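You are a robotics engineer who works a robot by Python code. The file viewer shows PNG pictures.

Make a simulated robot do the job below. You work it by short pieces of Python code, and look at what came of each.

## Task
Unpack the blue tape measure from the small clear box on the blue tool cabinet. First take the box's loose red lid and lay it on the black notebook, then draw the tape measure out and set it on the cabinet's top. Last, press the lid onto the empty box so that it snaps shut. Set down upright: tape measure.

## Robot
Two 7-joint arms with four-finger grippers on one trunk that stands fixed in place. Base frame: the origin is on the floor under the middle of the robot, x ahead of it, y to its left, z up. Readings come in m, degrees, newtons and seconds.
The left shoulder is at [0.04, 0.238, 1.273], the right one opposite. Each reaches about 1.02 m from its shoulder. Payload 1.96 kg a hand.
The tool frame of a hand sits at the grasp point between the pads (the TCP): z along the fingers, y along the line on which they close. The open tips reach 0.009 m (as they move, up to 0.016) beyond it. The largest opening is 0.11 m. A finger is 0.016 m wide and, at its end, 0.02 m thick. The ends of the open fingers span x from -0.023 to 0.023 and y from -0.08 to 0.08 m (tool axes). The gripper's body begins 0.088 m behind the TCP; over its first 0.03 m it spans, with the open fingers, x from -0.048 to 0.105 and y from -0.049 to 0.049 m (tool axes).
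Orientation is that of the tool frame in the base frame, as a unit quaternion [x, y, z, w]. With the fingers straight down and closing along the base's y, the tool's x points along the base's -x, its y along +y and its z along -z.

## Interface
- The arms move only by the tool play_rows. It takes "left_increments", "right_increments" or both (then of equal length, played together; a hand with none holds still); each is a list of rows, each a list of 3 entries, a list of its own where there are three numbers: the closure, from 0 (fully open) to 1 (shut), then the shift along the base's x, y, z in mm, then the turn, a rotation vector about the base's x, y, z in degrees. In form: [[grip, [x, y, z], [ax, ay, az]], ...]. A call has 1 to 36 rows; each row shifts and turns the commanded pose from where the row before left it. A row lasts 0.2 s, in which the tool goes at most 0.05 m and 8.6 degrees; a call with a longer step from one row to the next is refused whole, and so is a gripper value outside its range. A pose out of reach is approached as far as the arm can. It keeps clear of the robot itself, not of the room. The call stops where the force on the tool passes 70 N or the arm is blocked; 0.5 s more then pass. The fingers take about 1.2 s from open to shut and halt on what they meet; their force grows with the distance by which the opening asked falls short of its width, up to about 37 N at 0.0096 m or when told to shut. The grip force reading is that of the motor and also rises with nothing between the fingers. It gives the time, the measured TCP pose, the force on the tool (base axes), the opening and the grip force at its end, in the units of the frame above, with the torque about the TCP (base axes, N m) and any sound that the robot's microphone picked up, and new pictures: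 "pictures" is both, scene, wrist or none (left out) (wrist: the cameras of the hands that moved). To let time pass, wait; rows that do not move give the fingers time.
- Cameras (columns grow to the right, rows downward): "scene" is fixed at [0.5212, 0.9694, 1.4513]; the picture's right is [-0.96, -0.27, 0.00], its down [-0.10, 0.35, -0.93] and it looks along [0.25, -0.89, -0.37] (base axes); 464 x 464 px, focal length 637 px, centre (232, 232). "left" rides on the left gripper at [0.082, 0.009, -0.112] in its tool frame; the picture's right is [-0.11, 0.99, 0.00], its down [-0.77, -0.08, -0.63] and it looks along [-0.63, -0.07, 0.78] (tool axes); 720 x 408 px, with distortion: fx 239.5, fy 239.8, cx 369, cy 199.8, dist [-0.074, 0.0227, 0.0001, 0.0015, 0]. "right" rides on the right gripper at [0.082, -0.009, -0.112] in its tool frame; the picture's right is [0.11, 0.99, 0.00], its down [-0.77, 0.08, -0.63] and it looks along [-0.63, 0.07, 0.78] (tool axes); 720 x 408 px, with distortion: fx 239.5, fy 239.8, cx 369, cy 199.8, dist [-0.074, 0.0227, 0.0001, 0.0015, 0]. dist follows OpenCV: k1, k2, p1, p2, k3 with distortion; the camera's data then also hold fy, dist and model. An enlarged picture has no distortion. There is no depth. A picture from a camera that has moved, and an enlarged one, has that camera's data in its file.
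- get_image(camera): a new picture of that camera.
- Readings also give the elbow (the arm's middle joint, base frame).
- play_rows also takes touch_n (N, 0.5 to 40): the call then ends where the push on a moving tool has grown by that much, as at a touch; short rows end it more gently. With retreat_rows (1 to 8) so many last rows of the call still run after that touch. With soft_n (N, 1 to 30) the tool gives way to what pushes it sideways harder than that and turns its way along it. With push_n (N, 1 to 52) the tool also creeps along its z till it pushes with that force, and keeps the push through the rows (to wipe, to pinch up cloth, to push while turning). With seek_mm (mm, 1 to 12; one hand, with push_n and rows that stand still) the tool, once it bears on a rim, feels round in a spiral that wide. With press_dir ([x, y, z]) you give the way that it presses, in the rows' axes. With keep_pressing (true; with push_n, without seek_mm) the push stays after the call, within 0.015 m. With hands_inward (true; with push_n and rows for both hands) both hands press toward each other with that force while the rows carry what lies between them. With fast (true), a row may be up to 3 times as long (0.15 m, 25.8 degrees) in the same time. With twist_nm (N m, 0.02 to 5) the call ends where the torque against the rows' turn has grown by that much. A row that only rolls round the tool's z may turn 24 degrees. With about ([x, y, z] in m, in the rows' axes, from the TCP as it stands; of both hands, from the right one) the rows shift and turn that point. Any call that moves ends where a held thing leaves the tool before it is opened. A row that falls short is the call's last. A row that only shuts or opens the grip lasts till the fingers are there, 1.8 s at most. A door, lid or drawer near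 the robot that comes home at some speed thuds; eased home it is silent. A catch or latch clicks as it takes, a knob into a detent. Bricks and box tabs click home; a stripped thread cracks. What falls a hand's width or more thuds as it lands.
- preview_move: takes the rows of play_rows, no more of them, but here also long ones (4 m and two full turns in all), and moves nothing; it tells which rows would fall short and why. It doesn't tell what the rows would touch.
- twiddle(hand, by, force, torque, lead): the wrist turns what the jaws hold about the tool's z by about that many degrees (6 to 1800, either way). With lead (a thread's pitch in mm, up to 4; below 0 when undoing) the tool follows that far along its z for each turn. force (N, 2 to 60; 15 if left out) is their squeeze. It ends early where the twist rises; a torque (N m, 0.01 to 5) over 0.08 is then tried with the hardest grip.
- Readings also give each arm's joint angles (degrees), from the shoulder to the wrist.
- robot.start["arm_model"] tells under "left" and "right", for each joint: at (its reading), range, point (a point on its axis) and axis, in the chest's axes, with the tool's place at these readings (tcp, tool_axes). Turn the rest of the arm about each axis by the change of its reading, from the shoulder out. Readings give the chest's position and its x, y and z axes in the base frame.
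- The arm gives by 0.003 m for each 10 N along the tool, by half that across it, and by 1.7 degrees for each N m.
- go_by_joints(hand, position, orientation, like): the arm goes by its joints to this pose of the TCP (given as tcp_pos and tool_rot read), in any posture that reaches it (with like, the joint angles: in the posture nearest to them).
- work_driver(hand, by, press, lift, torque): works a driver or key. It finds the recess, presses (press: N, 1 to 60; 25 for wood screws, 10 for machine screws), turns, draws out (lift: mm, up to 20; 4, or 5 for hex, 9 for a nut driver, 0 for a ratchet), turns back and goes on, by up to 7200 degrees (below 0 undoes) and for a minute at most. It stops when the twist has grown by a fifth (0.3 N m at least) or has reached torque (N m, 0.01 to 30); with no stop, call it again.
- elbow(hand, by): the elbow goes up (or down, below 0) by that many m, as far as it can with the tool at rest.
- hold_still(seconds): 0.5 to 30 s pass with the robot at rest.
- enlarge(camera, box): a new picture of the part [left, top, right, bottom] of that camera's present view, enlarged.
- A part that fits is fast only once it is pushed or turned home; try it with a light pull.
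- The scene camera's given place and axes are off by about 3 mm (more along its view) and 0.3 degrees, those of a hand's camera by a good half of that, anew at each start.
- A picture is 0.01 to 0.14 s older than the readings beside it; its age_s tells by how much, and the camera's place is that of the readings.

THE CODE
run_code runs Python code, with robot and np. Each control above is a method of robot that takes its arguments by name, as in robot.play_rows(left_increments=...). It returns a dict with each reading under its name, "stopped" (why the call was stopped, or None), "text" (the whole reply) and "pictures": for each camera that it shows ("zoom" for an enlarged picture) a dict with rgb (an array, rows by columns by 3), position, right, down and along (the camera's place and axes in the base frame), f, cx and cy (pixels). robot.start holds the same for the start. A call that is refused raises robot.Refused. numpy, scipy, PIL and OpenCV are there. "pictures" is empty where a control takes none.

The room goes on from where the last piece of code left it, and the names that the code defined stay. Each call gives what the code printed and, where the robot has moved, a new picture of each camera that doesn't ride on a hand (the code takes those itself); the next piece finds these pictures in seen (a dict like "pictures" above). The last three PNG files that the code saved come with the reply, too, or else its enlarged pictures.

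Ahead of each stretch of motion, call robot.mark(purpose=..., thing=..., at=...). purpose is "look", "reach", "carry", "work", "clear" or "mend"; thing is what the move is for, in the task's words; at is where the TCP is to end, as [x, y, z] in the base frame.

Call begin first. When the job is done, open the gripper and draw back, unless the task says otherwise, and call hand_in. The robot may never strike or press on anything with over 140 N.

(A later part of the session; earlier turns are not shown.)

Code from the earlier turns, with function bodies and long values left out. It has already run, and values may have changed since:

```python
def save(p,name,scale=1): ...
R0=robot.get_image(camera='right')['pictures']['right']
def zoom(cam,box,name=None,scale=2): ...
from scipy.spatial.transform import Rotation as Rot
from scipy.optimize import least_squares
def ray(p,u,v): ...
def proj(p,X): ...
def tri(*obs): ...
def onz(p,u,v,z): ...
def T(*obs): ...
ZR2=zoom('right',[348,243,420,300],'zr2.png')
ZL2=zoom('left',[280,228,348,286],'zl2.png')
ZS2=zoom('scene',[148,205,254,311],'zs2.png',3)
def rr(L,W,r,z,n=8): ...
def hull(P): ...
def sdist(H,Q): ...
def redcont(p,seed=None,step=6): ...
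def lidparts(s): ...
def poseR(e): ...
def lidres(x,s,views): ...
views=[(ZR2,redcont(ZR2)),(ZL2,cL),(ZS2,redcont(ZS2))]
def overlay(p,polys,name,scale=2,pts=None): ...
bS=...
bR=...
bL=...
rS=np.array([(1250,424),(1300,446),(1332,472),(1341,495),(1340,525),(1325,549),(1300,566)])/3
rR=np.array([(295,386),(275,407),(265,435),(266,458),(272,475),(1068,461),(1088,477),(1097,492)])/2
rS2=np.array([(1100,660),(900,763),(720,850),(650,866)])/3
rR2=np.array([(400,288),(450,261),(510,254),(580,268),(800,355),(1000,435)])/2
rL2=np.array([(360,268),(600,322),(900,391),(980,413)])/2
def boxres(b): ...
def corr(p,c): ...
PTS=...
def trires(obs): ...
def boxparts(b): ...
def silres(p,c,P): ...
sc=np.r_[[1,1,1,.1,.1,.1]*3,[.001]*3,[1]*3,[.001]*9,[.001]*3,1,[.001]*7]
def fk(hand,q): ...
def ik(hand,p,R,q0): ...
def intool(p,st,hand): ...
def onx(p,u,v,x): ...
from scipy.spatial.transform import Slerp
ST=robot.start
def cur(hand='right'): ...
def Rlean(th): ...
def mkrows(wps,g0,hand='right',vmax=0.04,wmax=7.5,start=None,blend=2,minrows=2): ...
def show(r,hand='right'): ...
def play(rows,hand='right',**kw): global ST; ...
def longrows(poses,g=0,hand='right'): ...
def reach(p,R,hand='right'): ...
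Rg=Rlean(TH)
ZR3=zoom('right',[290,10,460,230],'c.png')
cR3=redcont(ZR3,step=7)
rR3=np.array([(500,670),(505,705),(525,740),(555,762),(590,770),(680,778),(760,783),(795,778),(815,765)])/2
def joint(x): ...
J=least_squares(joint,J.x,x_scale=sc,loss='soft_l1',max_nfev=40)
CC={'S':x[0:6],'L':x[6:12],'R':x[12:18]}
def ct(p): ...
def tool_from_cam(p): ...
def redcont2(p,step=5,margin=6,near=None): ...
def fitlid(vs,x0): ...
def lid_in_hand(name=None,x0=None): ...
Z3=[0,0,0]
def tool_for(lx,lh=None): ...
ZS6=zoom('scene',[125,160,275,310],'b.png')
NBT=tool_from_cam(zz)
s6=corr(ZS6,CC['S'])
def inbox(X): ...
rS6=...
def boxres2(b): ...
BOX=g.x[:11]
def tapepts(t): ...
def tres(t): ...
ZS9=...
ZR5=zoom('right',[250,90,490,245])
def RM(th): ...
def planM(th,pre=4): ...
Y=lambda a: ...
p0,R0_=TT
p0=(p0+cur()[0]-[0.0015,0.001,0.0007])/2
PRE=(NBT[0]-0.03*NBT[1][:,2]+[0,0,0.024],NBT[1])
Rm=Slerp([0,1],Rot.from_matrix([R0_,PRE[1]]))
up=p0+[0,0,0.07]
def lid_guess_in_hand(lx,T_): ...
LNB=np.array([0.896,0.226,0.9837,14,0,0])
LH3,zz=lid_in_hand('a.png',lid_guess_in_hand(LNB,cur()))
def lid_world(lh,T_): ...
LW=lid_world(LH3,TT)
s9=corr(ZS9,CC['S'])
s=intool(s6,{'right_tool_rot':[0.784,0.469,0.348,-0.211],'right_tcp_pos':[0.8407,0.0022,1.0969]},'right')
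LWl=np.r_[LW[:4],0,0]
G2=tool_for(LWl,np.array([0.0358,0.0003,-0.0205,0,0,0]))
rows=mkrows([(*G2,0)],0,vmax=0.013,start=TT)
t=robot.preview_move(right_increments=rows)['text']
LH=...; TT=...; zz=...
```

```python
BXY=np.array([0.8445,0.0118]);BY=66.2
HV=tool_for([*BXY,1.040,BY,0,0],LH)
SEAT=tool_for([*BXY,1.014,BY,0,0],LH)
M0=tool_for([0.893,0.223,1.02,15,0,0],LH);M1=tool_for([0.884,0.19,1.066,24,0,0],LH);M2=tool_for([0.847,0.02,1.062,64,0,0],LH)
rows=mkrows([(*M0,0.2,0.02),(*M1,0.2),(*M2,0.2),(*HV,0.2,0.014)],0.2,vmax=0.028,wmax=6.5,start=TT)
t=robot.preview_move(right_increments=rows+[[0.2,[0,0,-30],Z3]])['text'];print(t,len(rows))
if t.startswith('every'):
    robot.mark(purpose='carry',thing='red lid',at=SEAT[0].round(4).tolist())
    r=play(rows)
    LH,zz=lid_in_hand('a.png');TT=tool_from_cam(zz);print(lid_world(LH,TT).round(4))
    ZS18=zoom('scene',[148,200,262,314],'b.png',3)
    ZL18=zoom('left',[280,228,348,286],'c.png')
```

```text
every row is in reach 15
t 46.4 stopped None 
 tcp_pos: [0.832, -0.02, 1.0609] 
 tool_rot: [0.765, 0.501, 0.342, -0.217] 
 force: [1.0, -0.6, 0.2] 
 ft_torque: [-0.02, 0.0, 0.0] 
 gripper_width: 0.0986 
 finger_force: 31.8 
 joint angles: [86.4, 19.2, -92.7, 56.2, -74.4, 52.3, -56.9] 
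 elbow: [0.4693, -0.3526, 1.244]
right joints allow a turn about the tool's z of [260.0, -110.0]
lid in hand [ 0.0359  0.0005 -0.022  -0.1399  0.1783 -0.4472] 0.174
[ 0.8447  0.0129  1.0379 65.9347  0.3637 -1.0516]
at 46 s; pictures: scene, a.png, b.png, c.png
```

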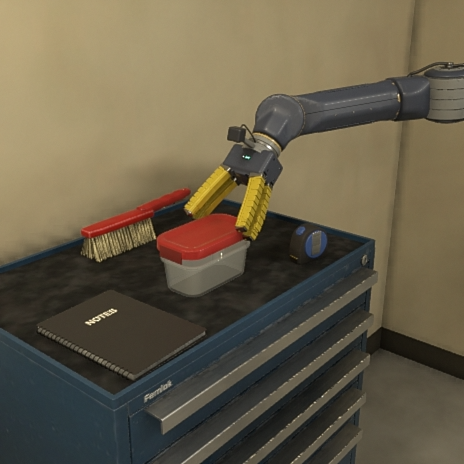

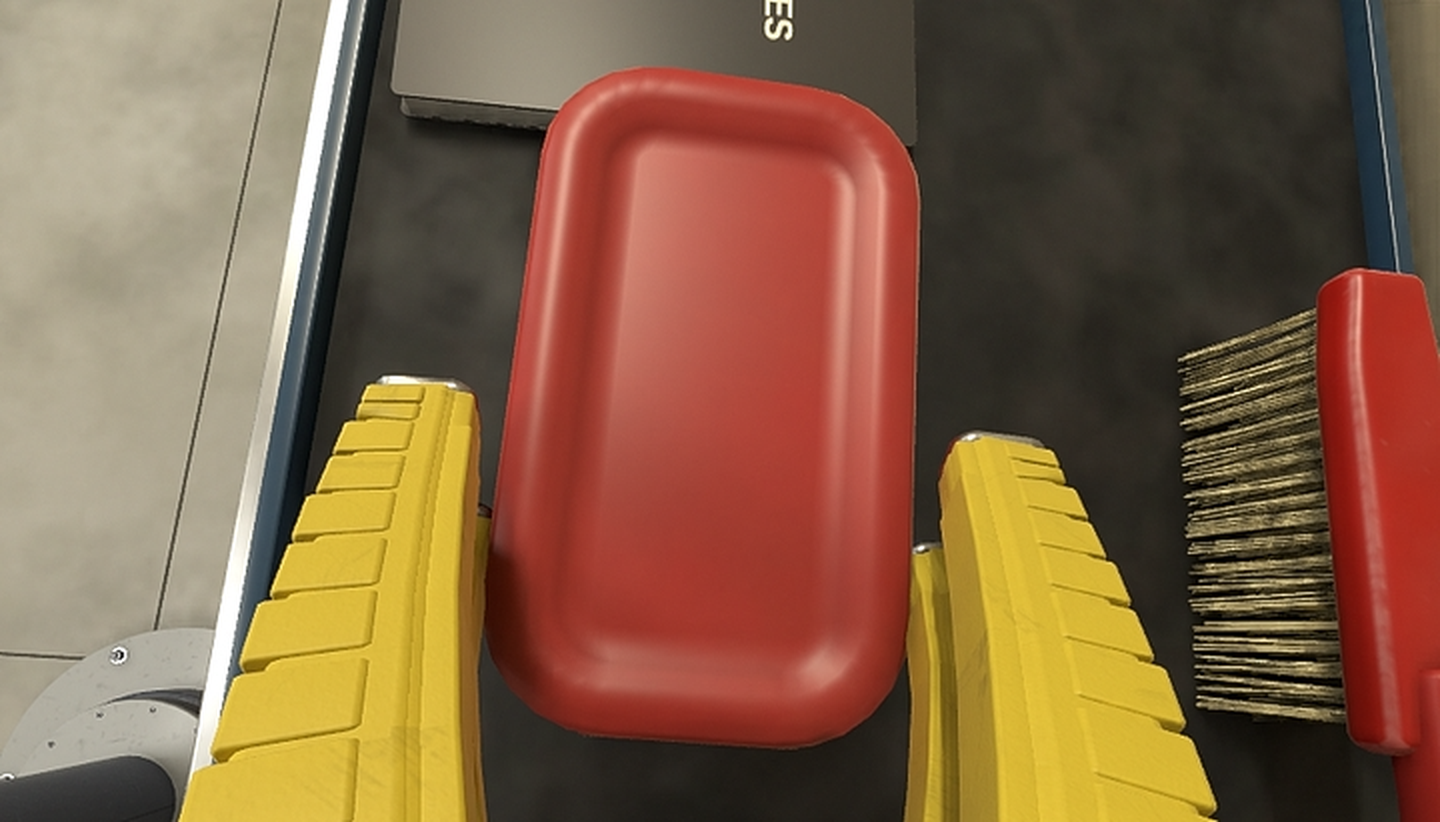

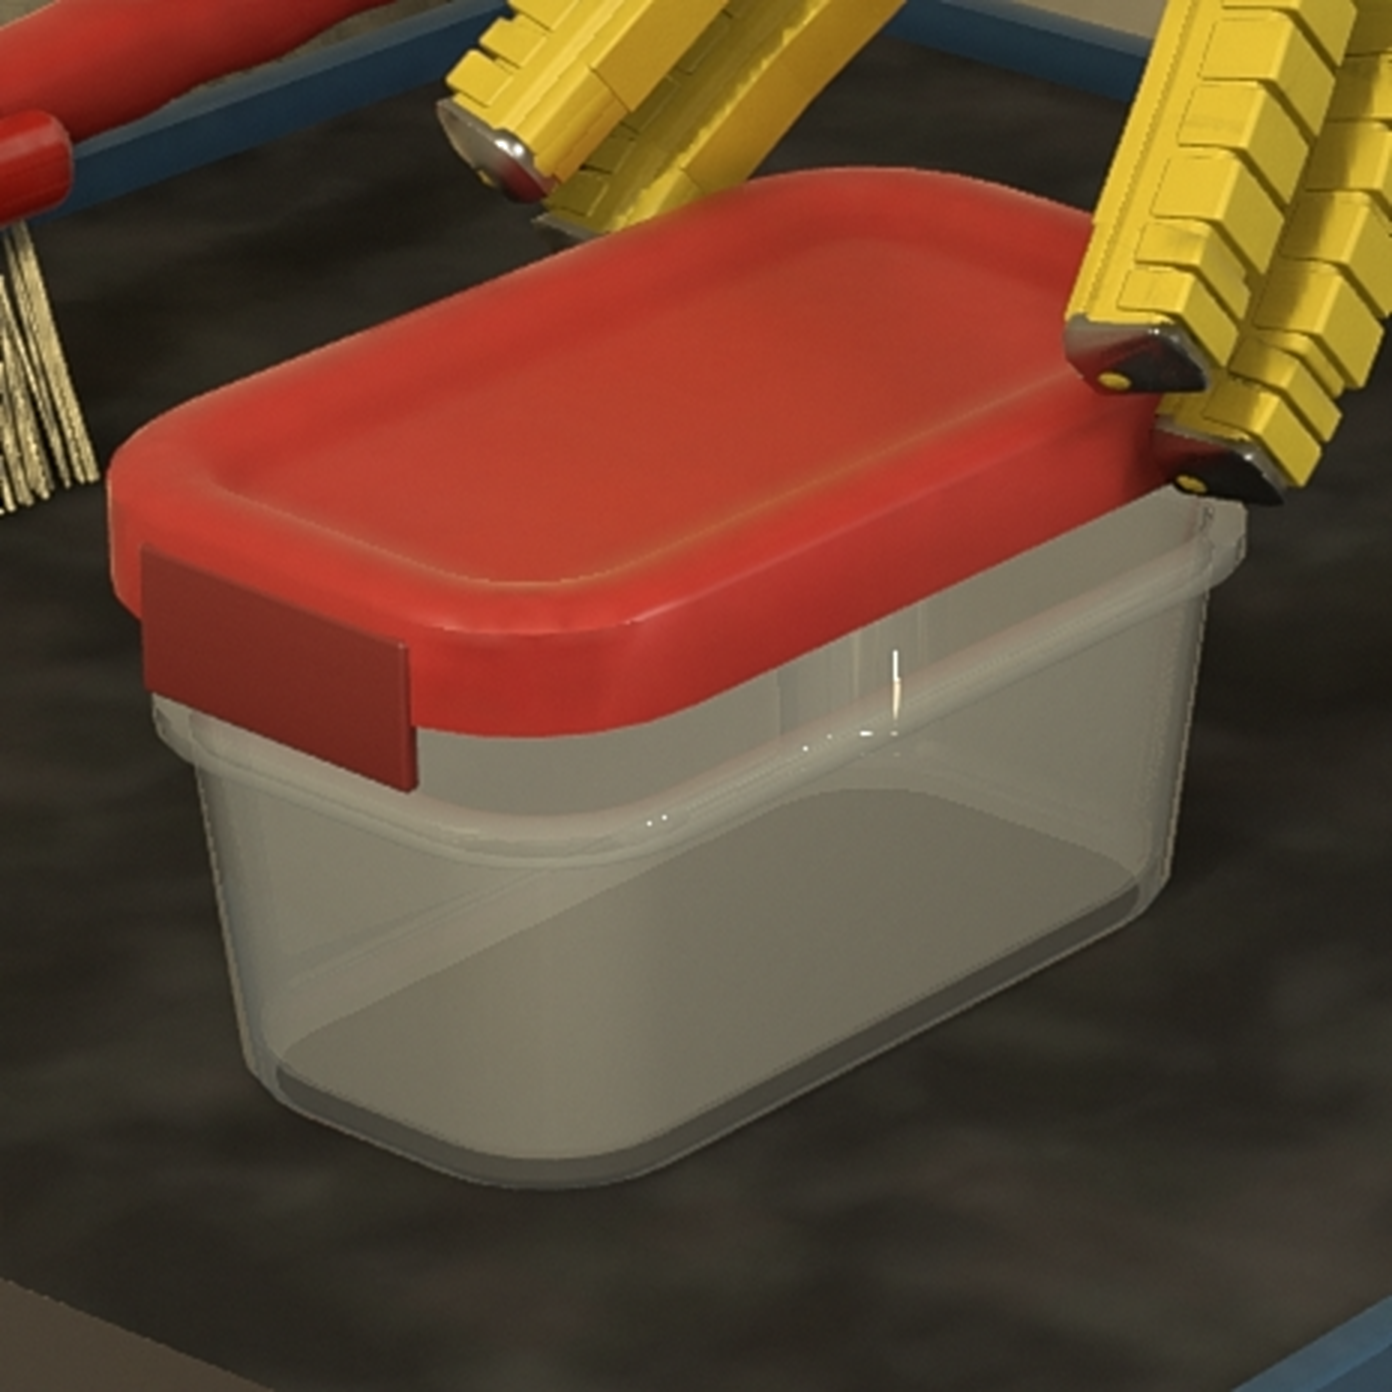

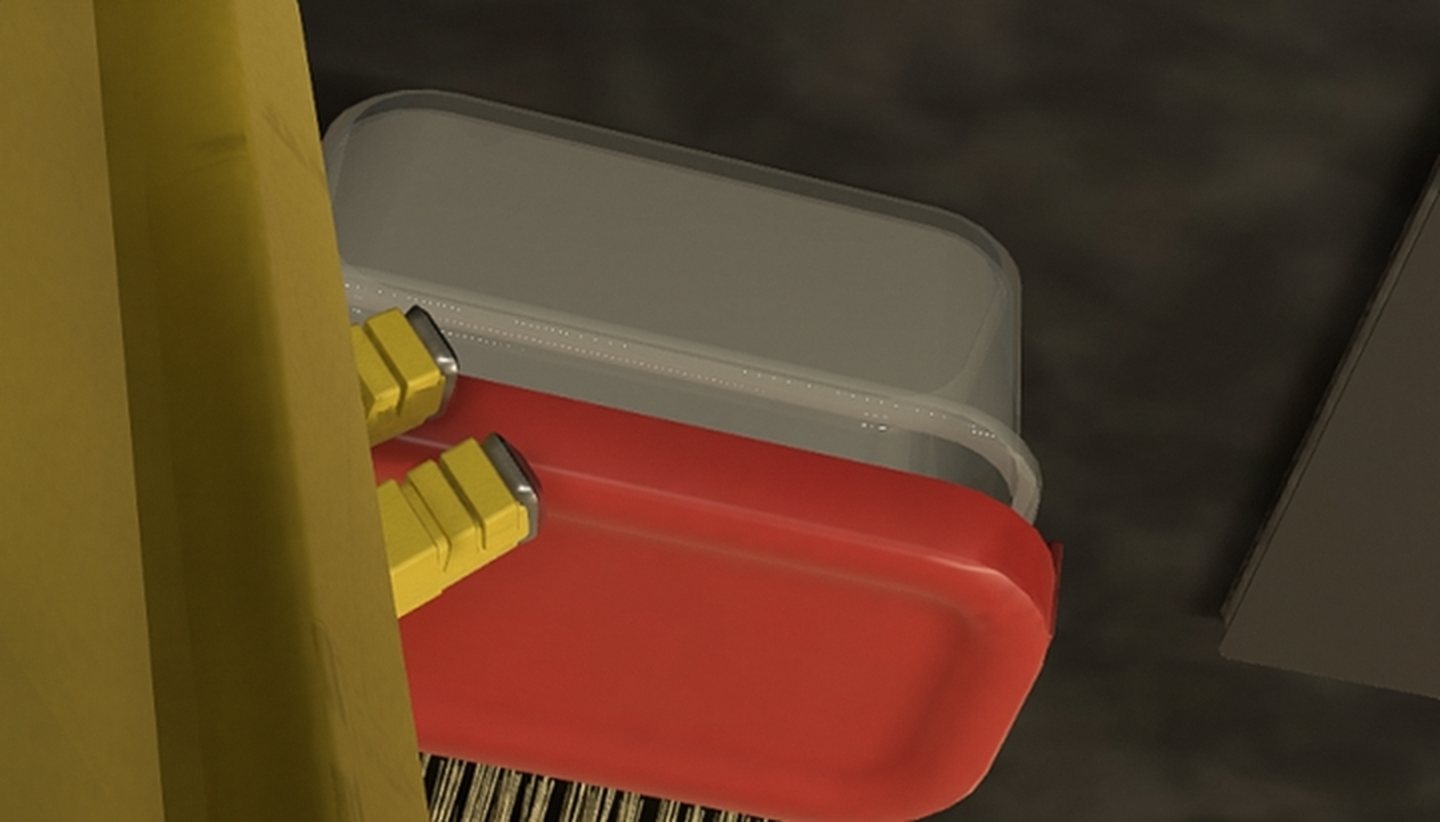

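```python
ZH=zz
W5=dict(R0);W5.update({k:ZR5[k] for k in('position','right','down','along')})
rR5=np.array([(120,270),(123,215),(140,172),(170,130),(215,98),(265,83),(310,81),(500,99),(700,119),(900,138),(1115,159),(1170,172),(1215,200),(1245,238),(1261,285),(1264,325),(370,712),(600,727),(800,740),(1040,756)])/2
rL18=np.array([(1000,424),(1024,445),(1038,468),(1042,490),(1036,520)])/2
cS18=redcont2(ZS18,step=7,near=(230,150));cL18=redcont2(ZL18,step=6);cL18=cL18[cL18[:,0]>280];cH=redcont2(ZH,step=8,near=(360,200));cS9=redcont2(ZS9,step=10)
cS18=cS18[~((cS18[:,0]>350)&(cS18[:,1]>100))]
PT2=[[(k if p is not ZR3 else 'R3',p,u,v) for k,p,u,v in P] for P in PTS]
PT2[0]+=[('R5',W5,401,112),('RH',ZH,918,148)];PT2[2]+=[('RH',ZH,389,94)]
def unpack(x):
    C={'S':x[0:6],'L':x[6:12]}
    for i,k in enumerate(('R','R3','R5','RH')): C[k]=x[12:18]+x[44+6*i:50+6*i]
    return C
def joint2(x):
    C=unpack(x);lx=x[18:24];ls=x[24:33];b=x[33:44];lh=x[68:74];ln=np.r_[x[74:78],0,0]
    s,l,r_,r3=corr(ZS2,C['S']),corr(ZL2,C['L']),corr(ZR2,C['R']),corr(ZR3,C['R3'])
    o=[C['S']/[3,3,5,.3,.3,.3],C['L']/[1.7,1.7,2,.17,.17,.17],x[12:18]/[1.7,1.7,2,.17,.17,.17],x[44:68]/([.8,.8,.8,.12,.12,.12]*4)]
    o.append(lidres(lx,ls,[(r_,views[0][1][::2]),(l,views[1][1][::2]),(s,views[2][1][::2]),(r3,cR3[::2])])/0.5)
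    o.append(lidres(lh,ls,[(corr(ZS18,C['S']),cS18),(corr(ZL18,C['L']),cL18),(corr(ZH,C['RH']),cH)])/0.5)
    o.append(lidres(ln,ls,[(corr(ZS9,C['S']),cS9)])/0.6)
    body,rim=boxparts(b)
    for p,c,P in[(s,bS,body),(r_,bR,body),(l,bL,body)]: o.append(silres(p,c,P)/0.5)
    for p,c,P in[(s,rS,rim),(r_,rR,rim),(s,rS2,rim),(r_,rR2,rim),(l,rL2,rim),(l,rL18,rim),(r3,rR3,rim),(corr(ZS6,C['S']),rS6,rim),(corr(ZR5,C['R5']),rR5,rim)]: o.append(silres(p,c,P)/0.3)
    zs=[]
    for P in PT2:
        X,e=trires([(corr(p,C[k]),u/2,v/2) for k,p,u,v in P]);o.append(e/0.5);zs.append(X[2])
    o.append((np.array(zs[:5])-np.mean(zs[:5]))/0.0005)
    o.append([(ls[4]-.004)/.002,(ls[5]-.002)/.002,(b[10]-.004)/.002,(ln[2]-ls[7]-np.mean(zs[:5]))/.0005])
    return np.concatenate(o)
x0=np.r_[J.x[:32],0.0012,BOX,np.zeros(24),lid_world(LH,TT),LW[:4]]
sc2=np.r_[sc,[1,1,1,.1,.1,.1]*4,[.001]*3,[1]*3,[.001]*3,1]
J2=least_squares(joint2,x0,x_scale=sc2,loss='soft_l1',max_nfev=20);x=J2.x
print(x[:18].round(2));print(x[44:68].round(2).reshape(4,6));print('lid shape',x[24:33].round(4));b=x[33:44];print('box',b.round(4),'outer',b[4]+2*(b[8]+b[9]),b[5]+2*(b[8]+b[9]),'top',b[2]+b[7]);print('hover',x[68:74].round(4),np.std(J2.fun))
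```

```text
[-1.49 -2.9   4.3  -0.03 -0.2  -0.45 -0.83  3.15  1.17  0.02 -0.06  0.06 -0.52  0.53  1.76 -0.18 -0.04  0.03]
[[-0.18 -0.26 -0.18  0.01  0.02  0.01]
 [ 0.25  0.3   0.37  0.02  0.05 -0.05]
 [-0.37  0.74  0.97 -0.06 -0.07  0.07]
 [ 0.17 -0.57 -0.8  -0.05 -0.03 -0.01]]
lid shape [0.1686 0.0973 0.0294 0.0163 0.0043 0.0016 0.0514 0.0096 0.0001]
box [ 0.8441  0.0114  0.96   66.4269  0.141   0.0687  0.0151  0.0619  0.0068  0.0038  0.0041] outer 0.1620686617401468 0.08978543781369369 top 1.021868731215461
hover [ 0.8447  0.0125  1.039  65.7601  0.6746 -0.3518] 0.7209028863171119
at 46 s; pictures: none, as the robot has not moved
```

```python
C2=unpack(x);LIDS=x[24:33];BOX=x[33:44];LHV=x[68:74].copy()
dR=poseR([BOX[3]-0.1,0.1,0])@poseR(LHV[3:]).T
def tgt(z): return (np.array([BOX[0],BOX[1],z])+dR@(TT[0]-LHV[:3]),dR@TT[1])
rows=mkrows([(*tgt(1.034),0.2)],0.2,start=TT,vmax=0.005,blend=1)+[[0.2,[0,0,-4],Z3]]*2+[[0.2,[0,0,-2.5],Z3]]*8
r=play(rows,touch_n=3)
def meas(z0,hand=True):
    zs=zoom('scene',[148,200,262,314],'b.png',3);zl=zoom('left',[280,228,348,286],'c.png')
    cs=redcont2(zs,step=7,near=(230,170));cl=redcont2(zl,step=6);cl=cl[cl[:,0]>(280 if hand else 215)]
    if hand: cs=cs[~((cs[:,0]>345)&(cs[:,1]>100))]
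    v,e=fitlid([(corr(zs,C2['S']),cs),(corr(zl,C2['L']),cl)],np.r_[BOX[:2],z0,BOX[3],0,0]);print('lid',v.round(4),e,'in box',inbox(v[:3]));return v
print('hover by fixed cams',fitlid([(corr(ZS18,C2['S']),cS18),(corr(ZL18,C2['L']),cL18)],LHV)[0].round(4))
LH5,zz=lid_in_hand('a.png');TT=tool_from_cam(zz)
LV=meas(ST['right_tcp_pos'][2]-0.022)
```

```text
t 49.4 stopped stopped in row 13 (right hand): the force on the tool changed by as much as was asked; the commanded pose now lies on the row's line, as far along as the tool got 
 tcp_pos: [0.8307, -0.0211, 1.0348] 
 tool_rot: [0.762, 0.501, 0.343, -0.224] 
 force: [0.3, -1.5, 1.6] 
 ft_torque: [-0.03, 0.04, -0.01] 
 gripper_width: 0.0986 
 finger_force: 30.8 
 joint angles: [83.8, 19.0, -91.6, 54.7, -73.6, 51.9, -59.9] 
 elbow: [0.4641, -0.3531, 1.2278]
right joints allow a turn about the tool's z of [270.0, -110.0]
stopped in row 13 (right hand) the force on the tool changed by as much as was asked; the commanded pose now lies on the row's line, as far along as the tool got
hover by fixed cams [ 0.8446  0.0126  1.039  65.6682  0.6968 -0.3219]
lid in hand [ 0.0357  0.0006 -0.022  -0.2197 -0.3005 -0.3075] 0.202
lid [ 0.8439  0.0113  1.0143 66.2917 -0.1995  0.0725] 0.136 in box [-0.0001  0.0002  0.0543]
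at 49 s; pictures: scene, a.png, b.png, c.png
```

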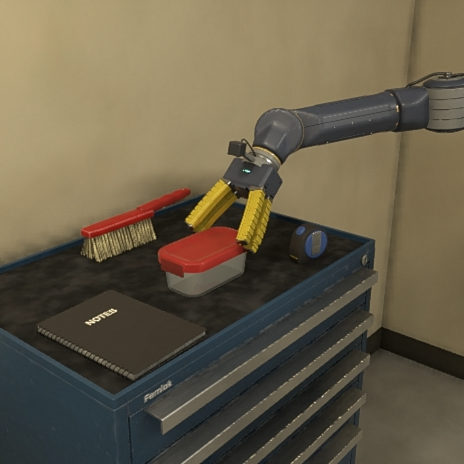

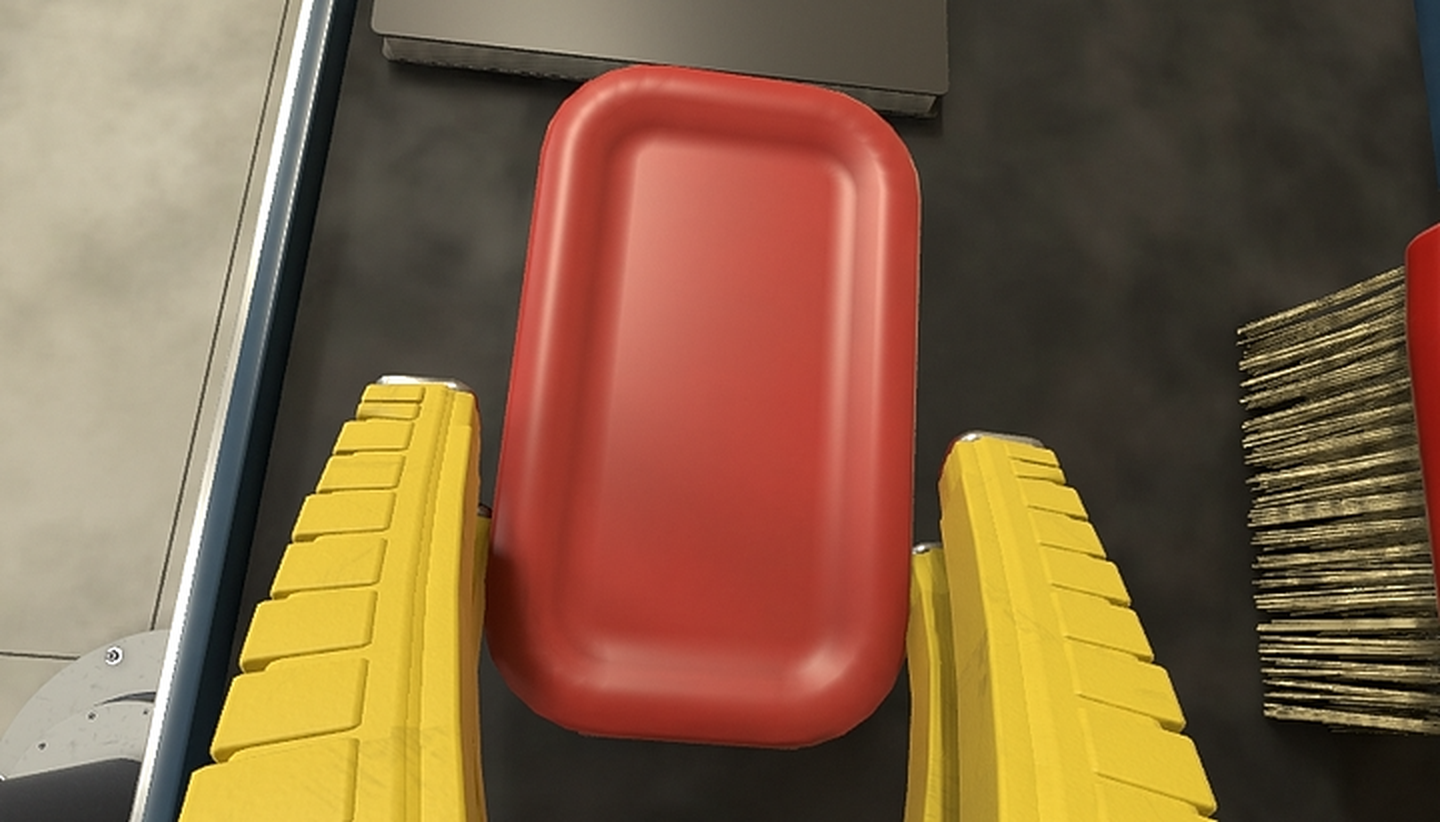

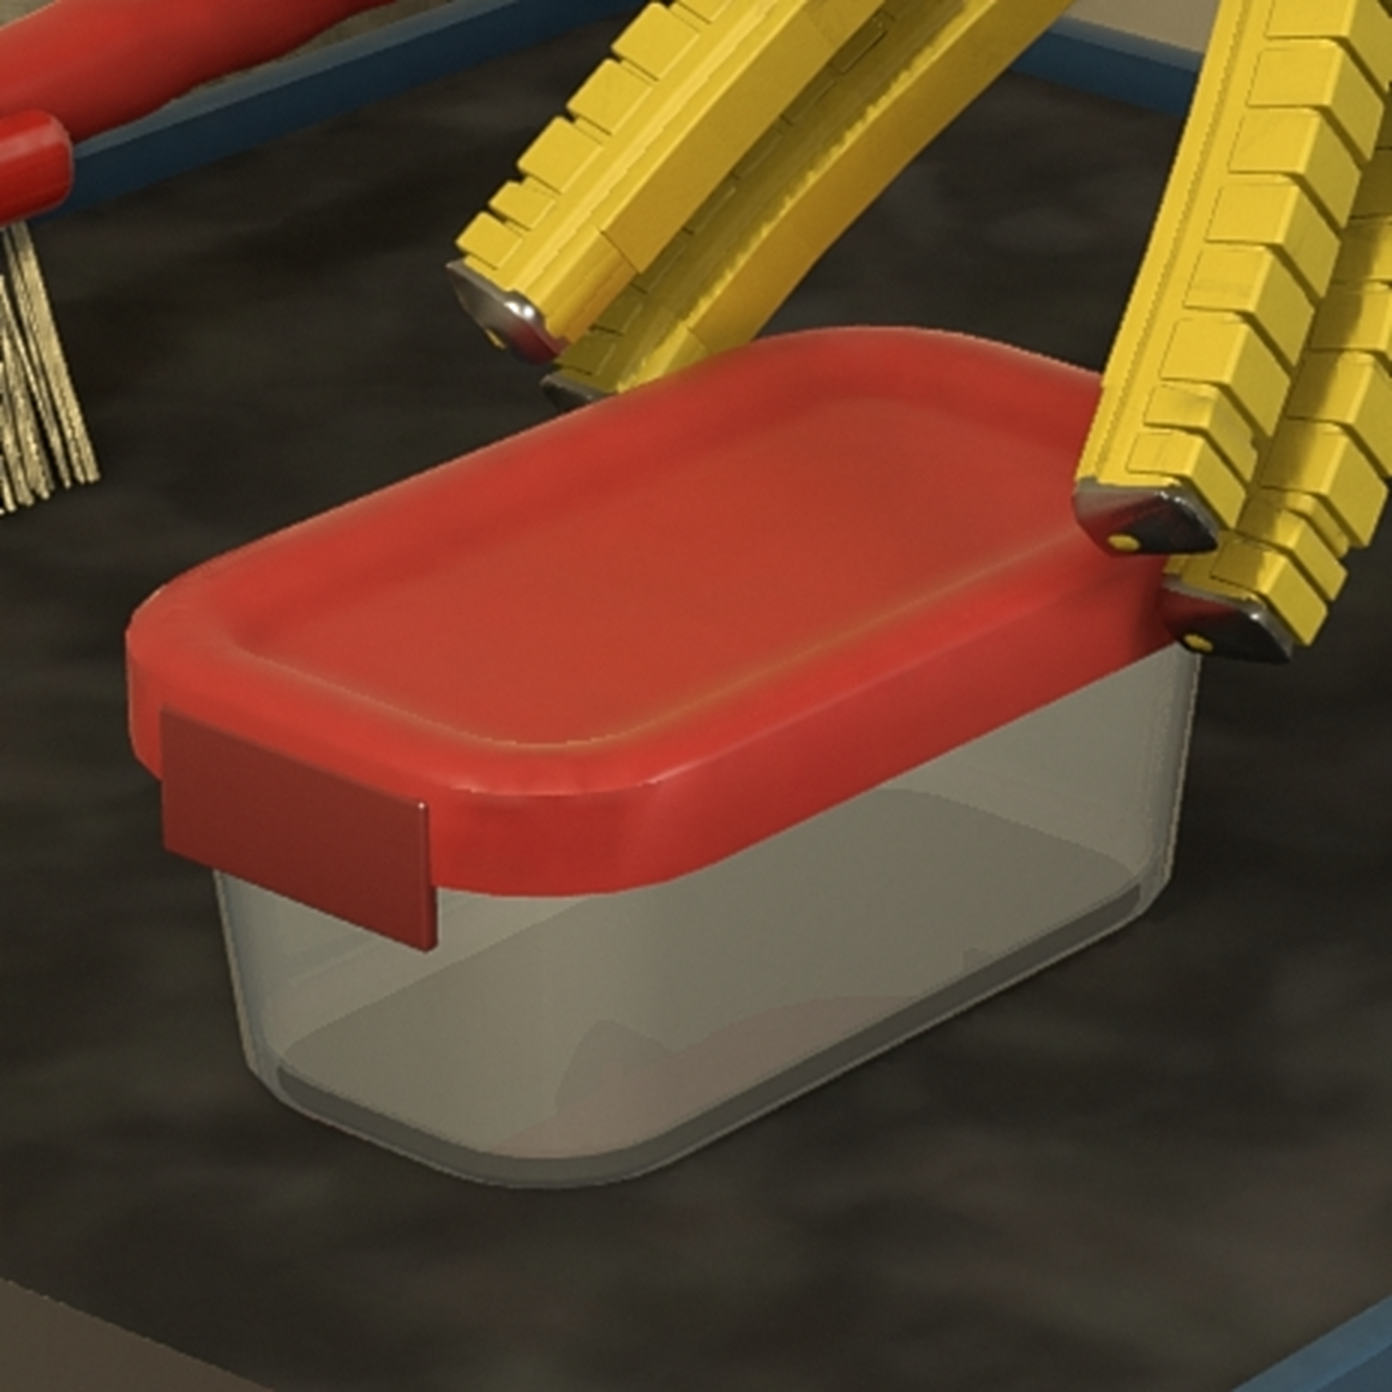

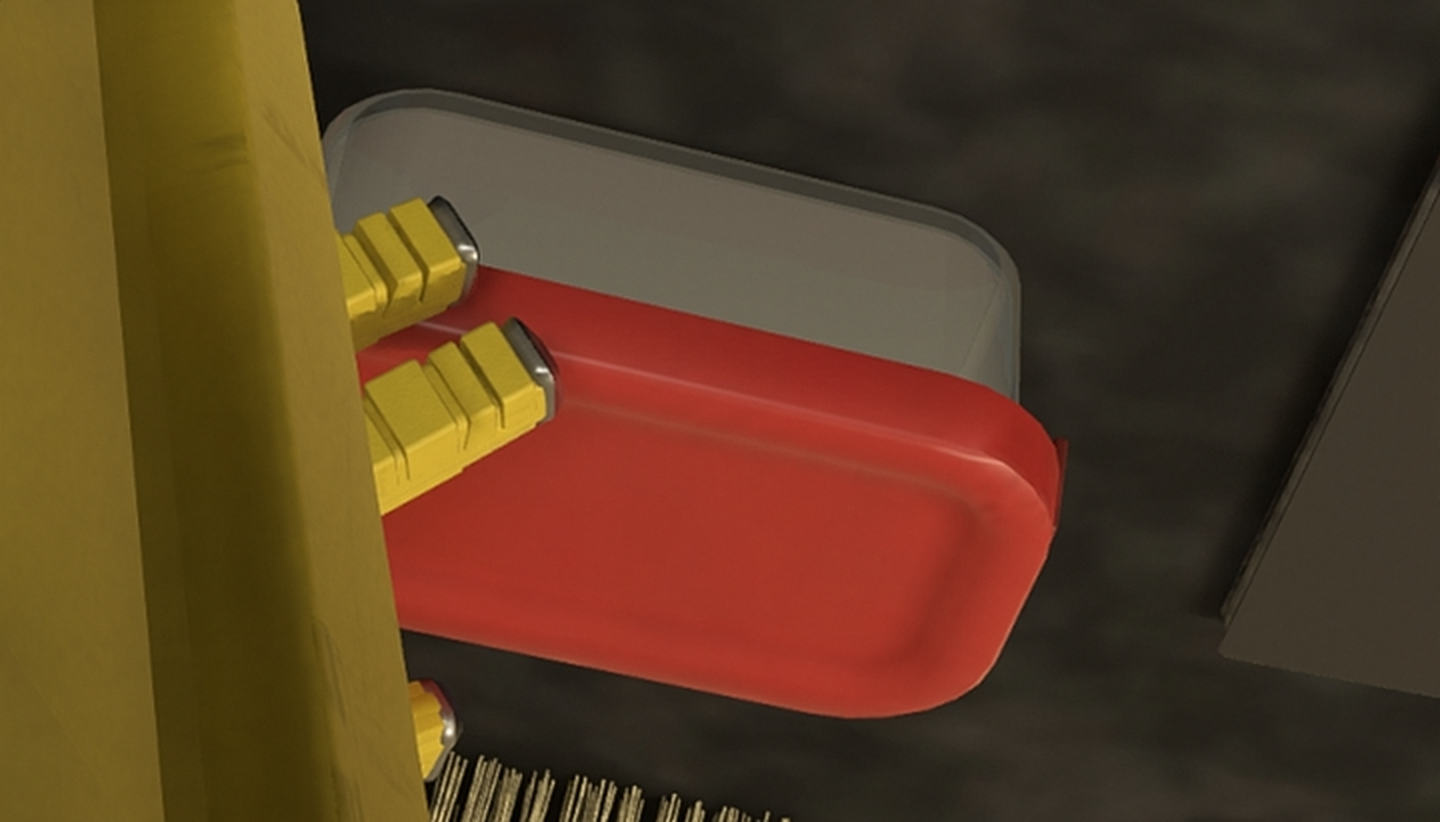

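```python
GRIPT=(LV[:3]+poseR([LV[3],0,0])@(-LH5[:3]),TT[1]);print(GRIPT[0],TT[0])
p0=(GRIPT[0]+TT[0])/2;R0_=TT[1]
Rb=poseR([BOX[3],0,0]);RP=Rb@Rlean(32)
tipc=np.array([-0.020,0,0.012])
LC=np.array([BOX[0],BOX[1],1.029])
PP=LC-RP@tipc;print(PP,reach(PP,RP))
up=p0+[0,0,0.034]+Rb@[0.004,0,0]
rows=mkrows([(p0+[0,0,0.024],R0_,0,0.014),(up,R0_,0.15,0.012),(PP+[0,0,0.016],RP,1.0,0.009)],0,start=(p0,R0_))
t=robot.preview_move(right_increments=rows+[[1,[0,0,-35],Z3]])['text'];print(t,len(rows))
if t.startswith('every'):
    robot.mark(purpose='clear',thing='red lid',at=up.round(4).tolist())
    r=play([[0,Z3,Z3]])
    robot.mark(purpose='reach',thing='red lid',at=PP.round(4).tolist())
    r=play(rows)
    zz=zoom('right',[200,0,550,330],'a.png');TT=tool_from_cam(zz);print(TT[0])
    ZS19=zoom('scene',[140,170,280,310],'b.png');ZL19=zoom('left',[280,228,348,296],'c.png')
```

```text
[ 0.83012208 -0.0215971   1.03629485] [ 0.83026269 -0.02077604  1.0343522 ]
[0.84836022 0.02108357 1.04977496] 0.7752
every row is in reach 10
t 50.1 stopped None 
 tcp_pos: [0.8318, -0.0223, 1.0365] 
 tool_rot: [0.762, 0.501, 0.343, -0.224] 
 force: [-0.6, 0.9, 0.8] 
 ft_torque: [0.01, 0.01, 0.0] 
 gripper_width: 0.1098 
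 finger_force: 0.1 
 joint angles: [83.8, 19.0, -91.6, 54.6, -73.6, 52.0, -60.0] 
 elbow: [0.4641, -0.3531, 1.2278]
right joints allow a turn about the tool's z of [270.0, -110.0]
t 52.5 stopped None 
 tcp_pos: [0.8478, 0.0199, 1.0655] 
 tool_rot: [0.804, 0.525, 0.234, -0.153] 
 force: [-0.4, -0.7, -0.5] 
 ft_torque: [0.0, -0.03, -0.01] 
 gripper_width: 0.0001 
 finger_force: 28.4 
 joint angles: [91.6, 3.1, -100.9, 32.6, -77.8, 71.3, -63.7] 
 elbow: [0.4822, -0.2282, 1.2825]
right joints allow a turn about the tool's z of [240.0, -100.0]
[0.84885863 0.01767046 1.06404306]
at 53 s; pictures: scene, a.png, b.png, c.png
```

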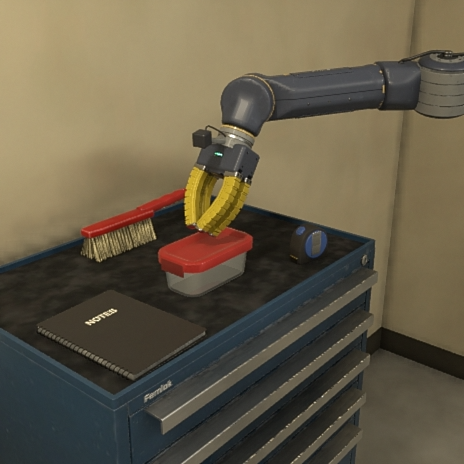

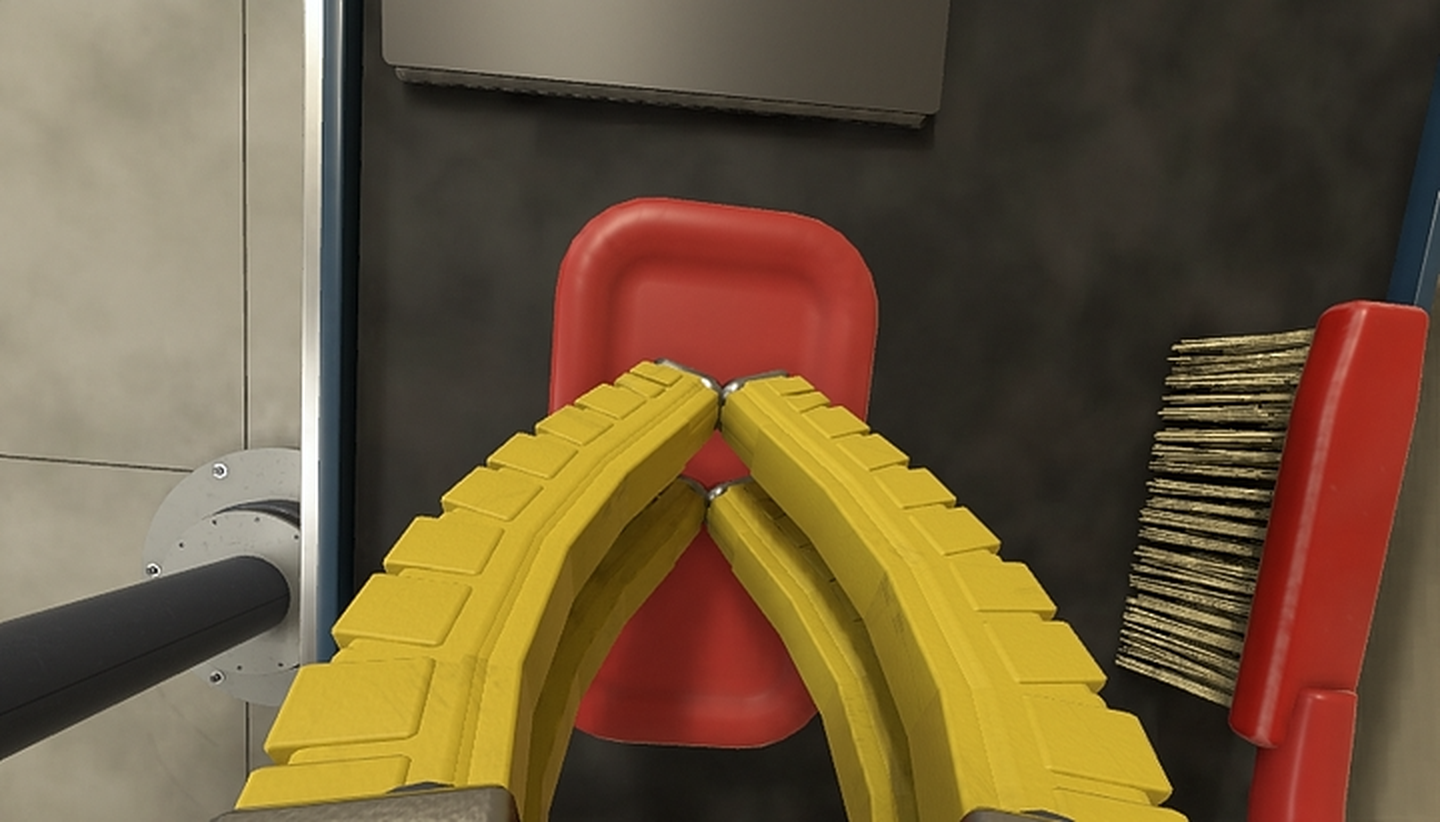

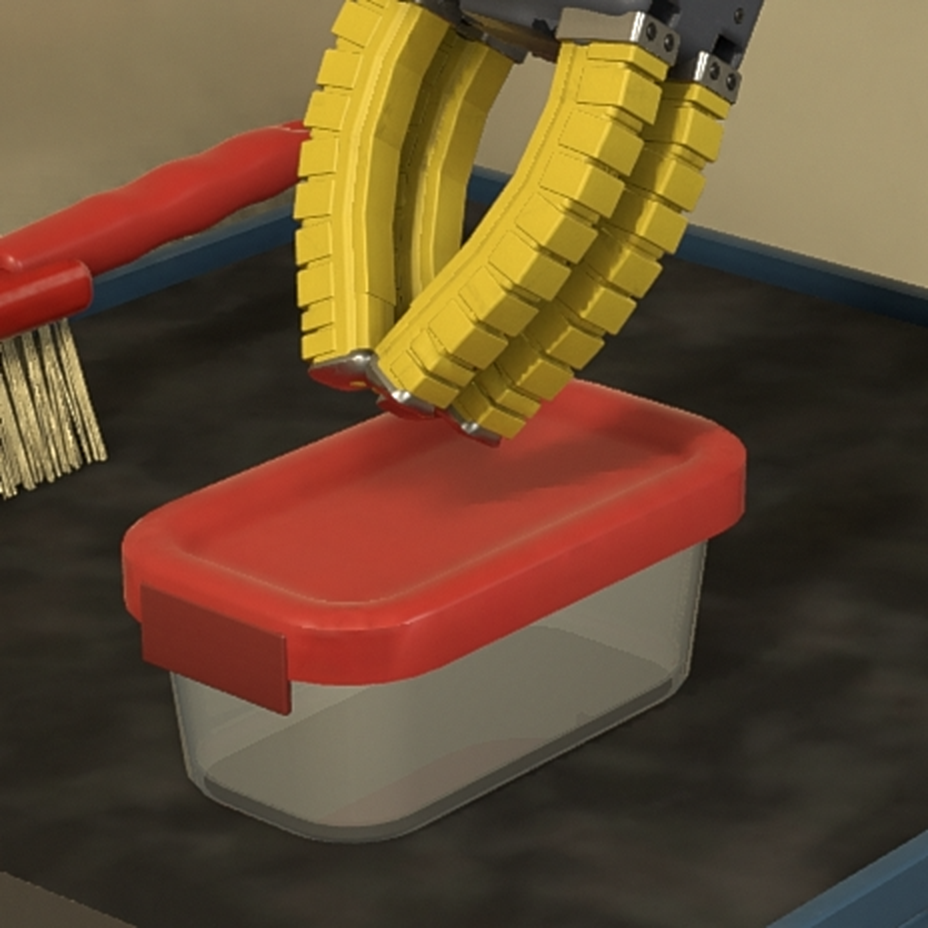

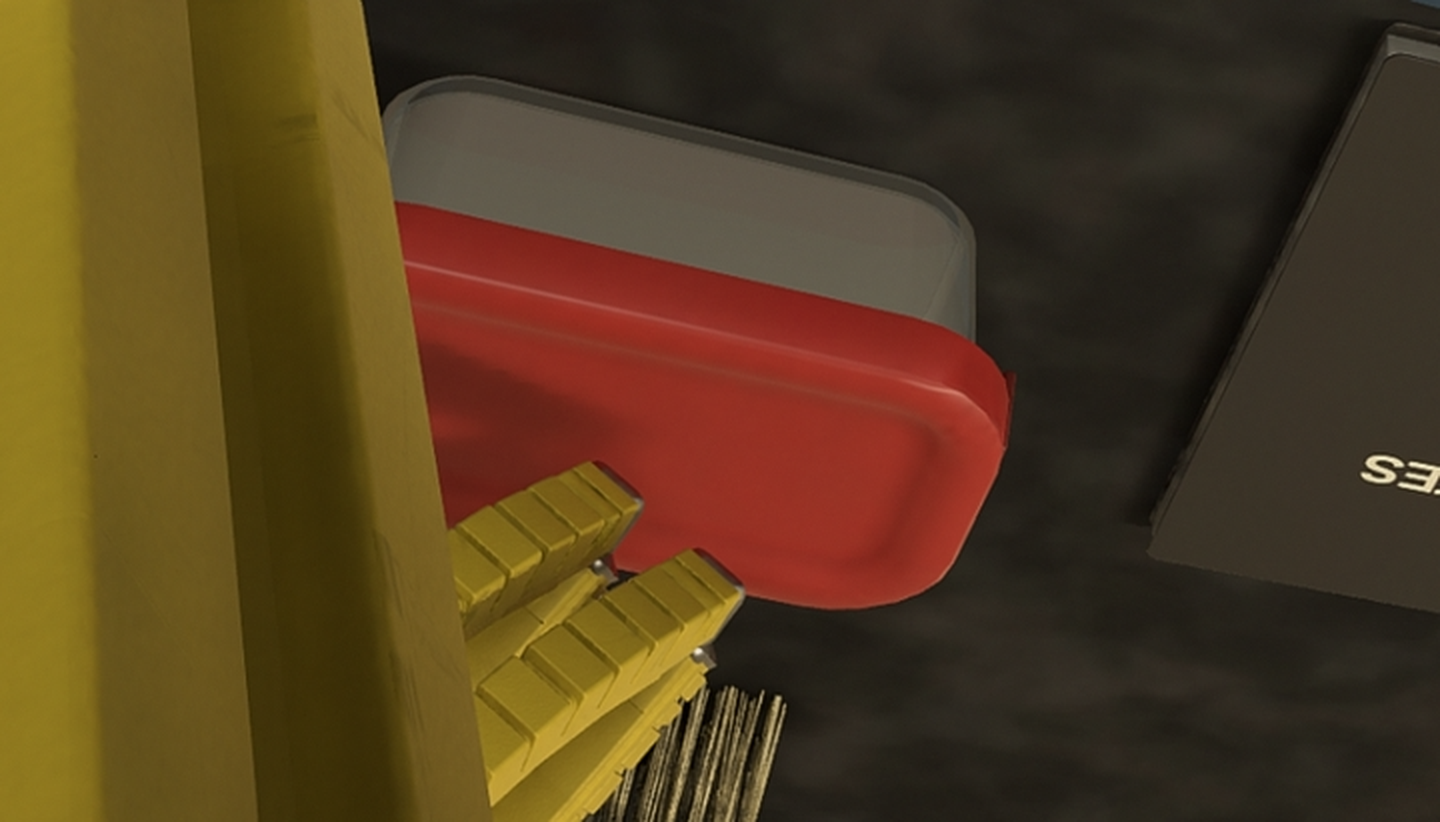

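```python
robot.mark(purpose='work',thing='red lid',at=(PP-[0,0,0.005]).round(4).tolist())
r=play([[1,[0.3,1.2,-6],Z3],[1,[0,0.8,-5],Z3]])
r=play([[1,Z3,Z3]]*5,push_n=35,press_dir=[0,0,-1])
print(r['text'][:400])
zz=zoom('right',[200,0,550,330],'a.png');TT=tool_from_cam(zz);print(TT[0])
LV2=meas(1.011)
```

```text
t 53.3 stopped None 
 tcp_pos: [0.8491, 0.0238, 1.0544] 
 tool_rot: [0.804, 0.525, 0.234, -0.153] 
 force: [-0.8, -0.3, -0.3] 
 ft_torque: [-0.01, 0.02, 0.02] 
 gripper_width: 0.0001 
 finger_force: 28.5 
 joint angles: [90.6, 2.4, -100.8, 31.5, -77.8, 70.8, -64.2] 
 elbow: [0.4859, -0.2273, 1.2755]
right joints allow a turn about the tool's z of [240.0, -100.0]
t 54.7 stopped None 
 tcp_pos: [0.8495, 0.0238, 1.0408] 
 tool_rot: [0.804, 0.525, 0.236, -0.151] 
 force: [1.5, 3.9, 27.5] 
 ft_torque: [-0.29, 0.12, 0.02] 
 gripper_width: 0.0001 
 finger_force: 30.8 
 joint angles: [89.5, 2.0, -100.7, 30.8, -77.9, 69.7, -64.5] 
 elbow: [0.4836, -0.222, 1.2613]
right joints allow a turn about the tool's z of [240.0, -100.0]
heard snap
time: 54.7
left_tcp_pos: [0.3925, 0.2104, 1.3044]
left_tool_rot: [-0.025, 1.0, 0.001, 0.001]
left_force: [0.6, 0.2, 0.1]
left_mean force: [-0.12, 0.26, -0.21]
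left_ft_torque: [0.02, -0.04, 0.0]
left_gripper_width: 0.1102
left_finger_force: 0.1
left_joint angles: [120.0, 46.3, -82.0, 123.4, -101.2, 127.8, -140.4]
left_elbow: [0.3253, 0.5333, 1.4404]
right_tcp_pos: [0.8495, 0.0238, 1.0408]
right_too
[0.85001219 0.02246406 1.04028775]
lid [ 0.8449  0.0085  1.0118 66.1441  0.0458  0.1351] 0.134 in box [-0.0023 -0.0019  0.0518]
at 55 s; pictures: scene, a.png, b.png, c.png
```

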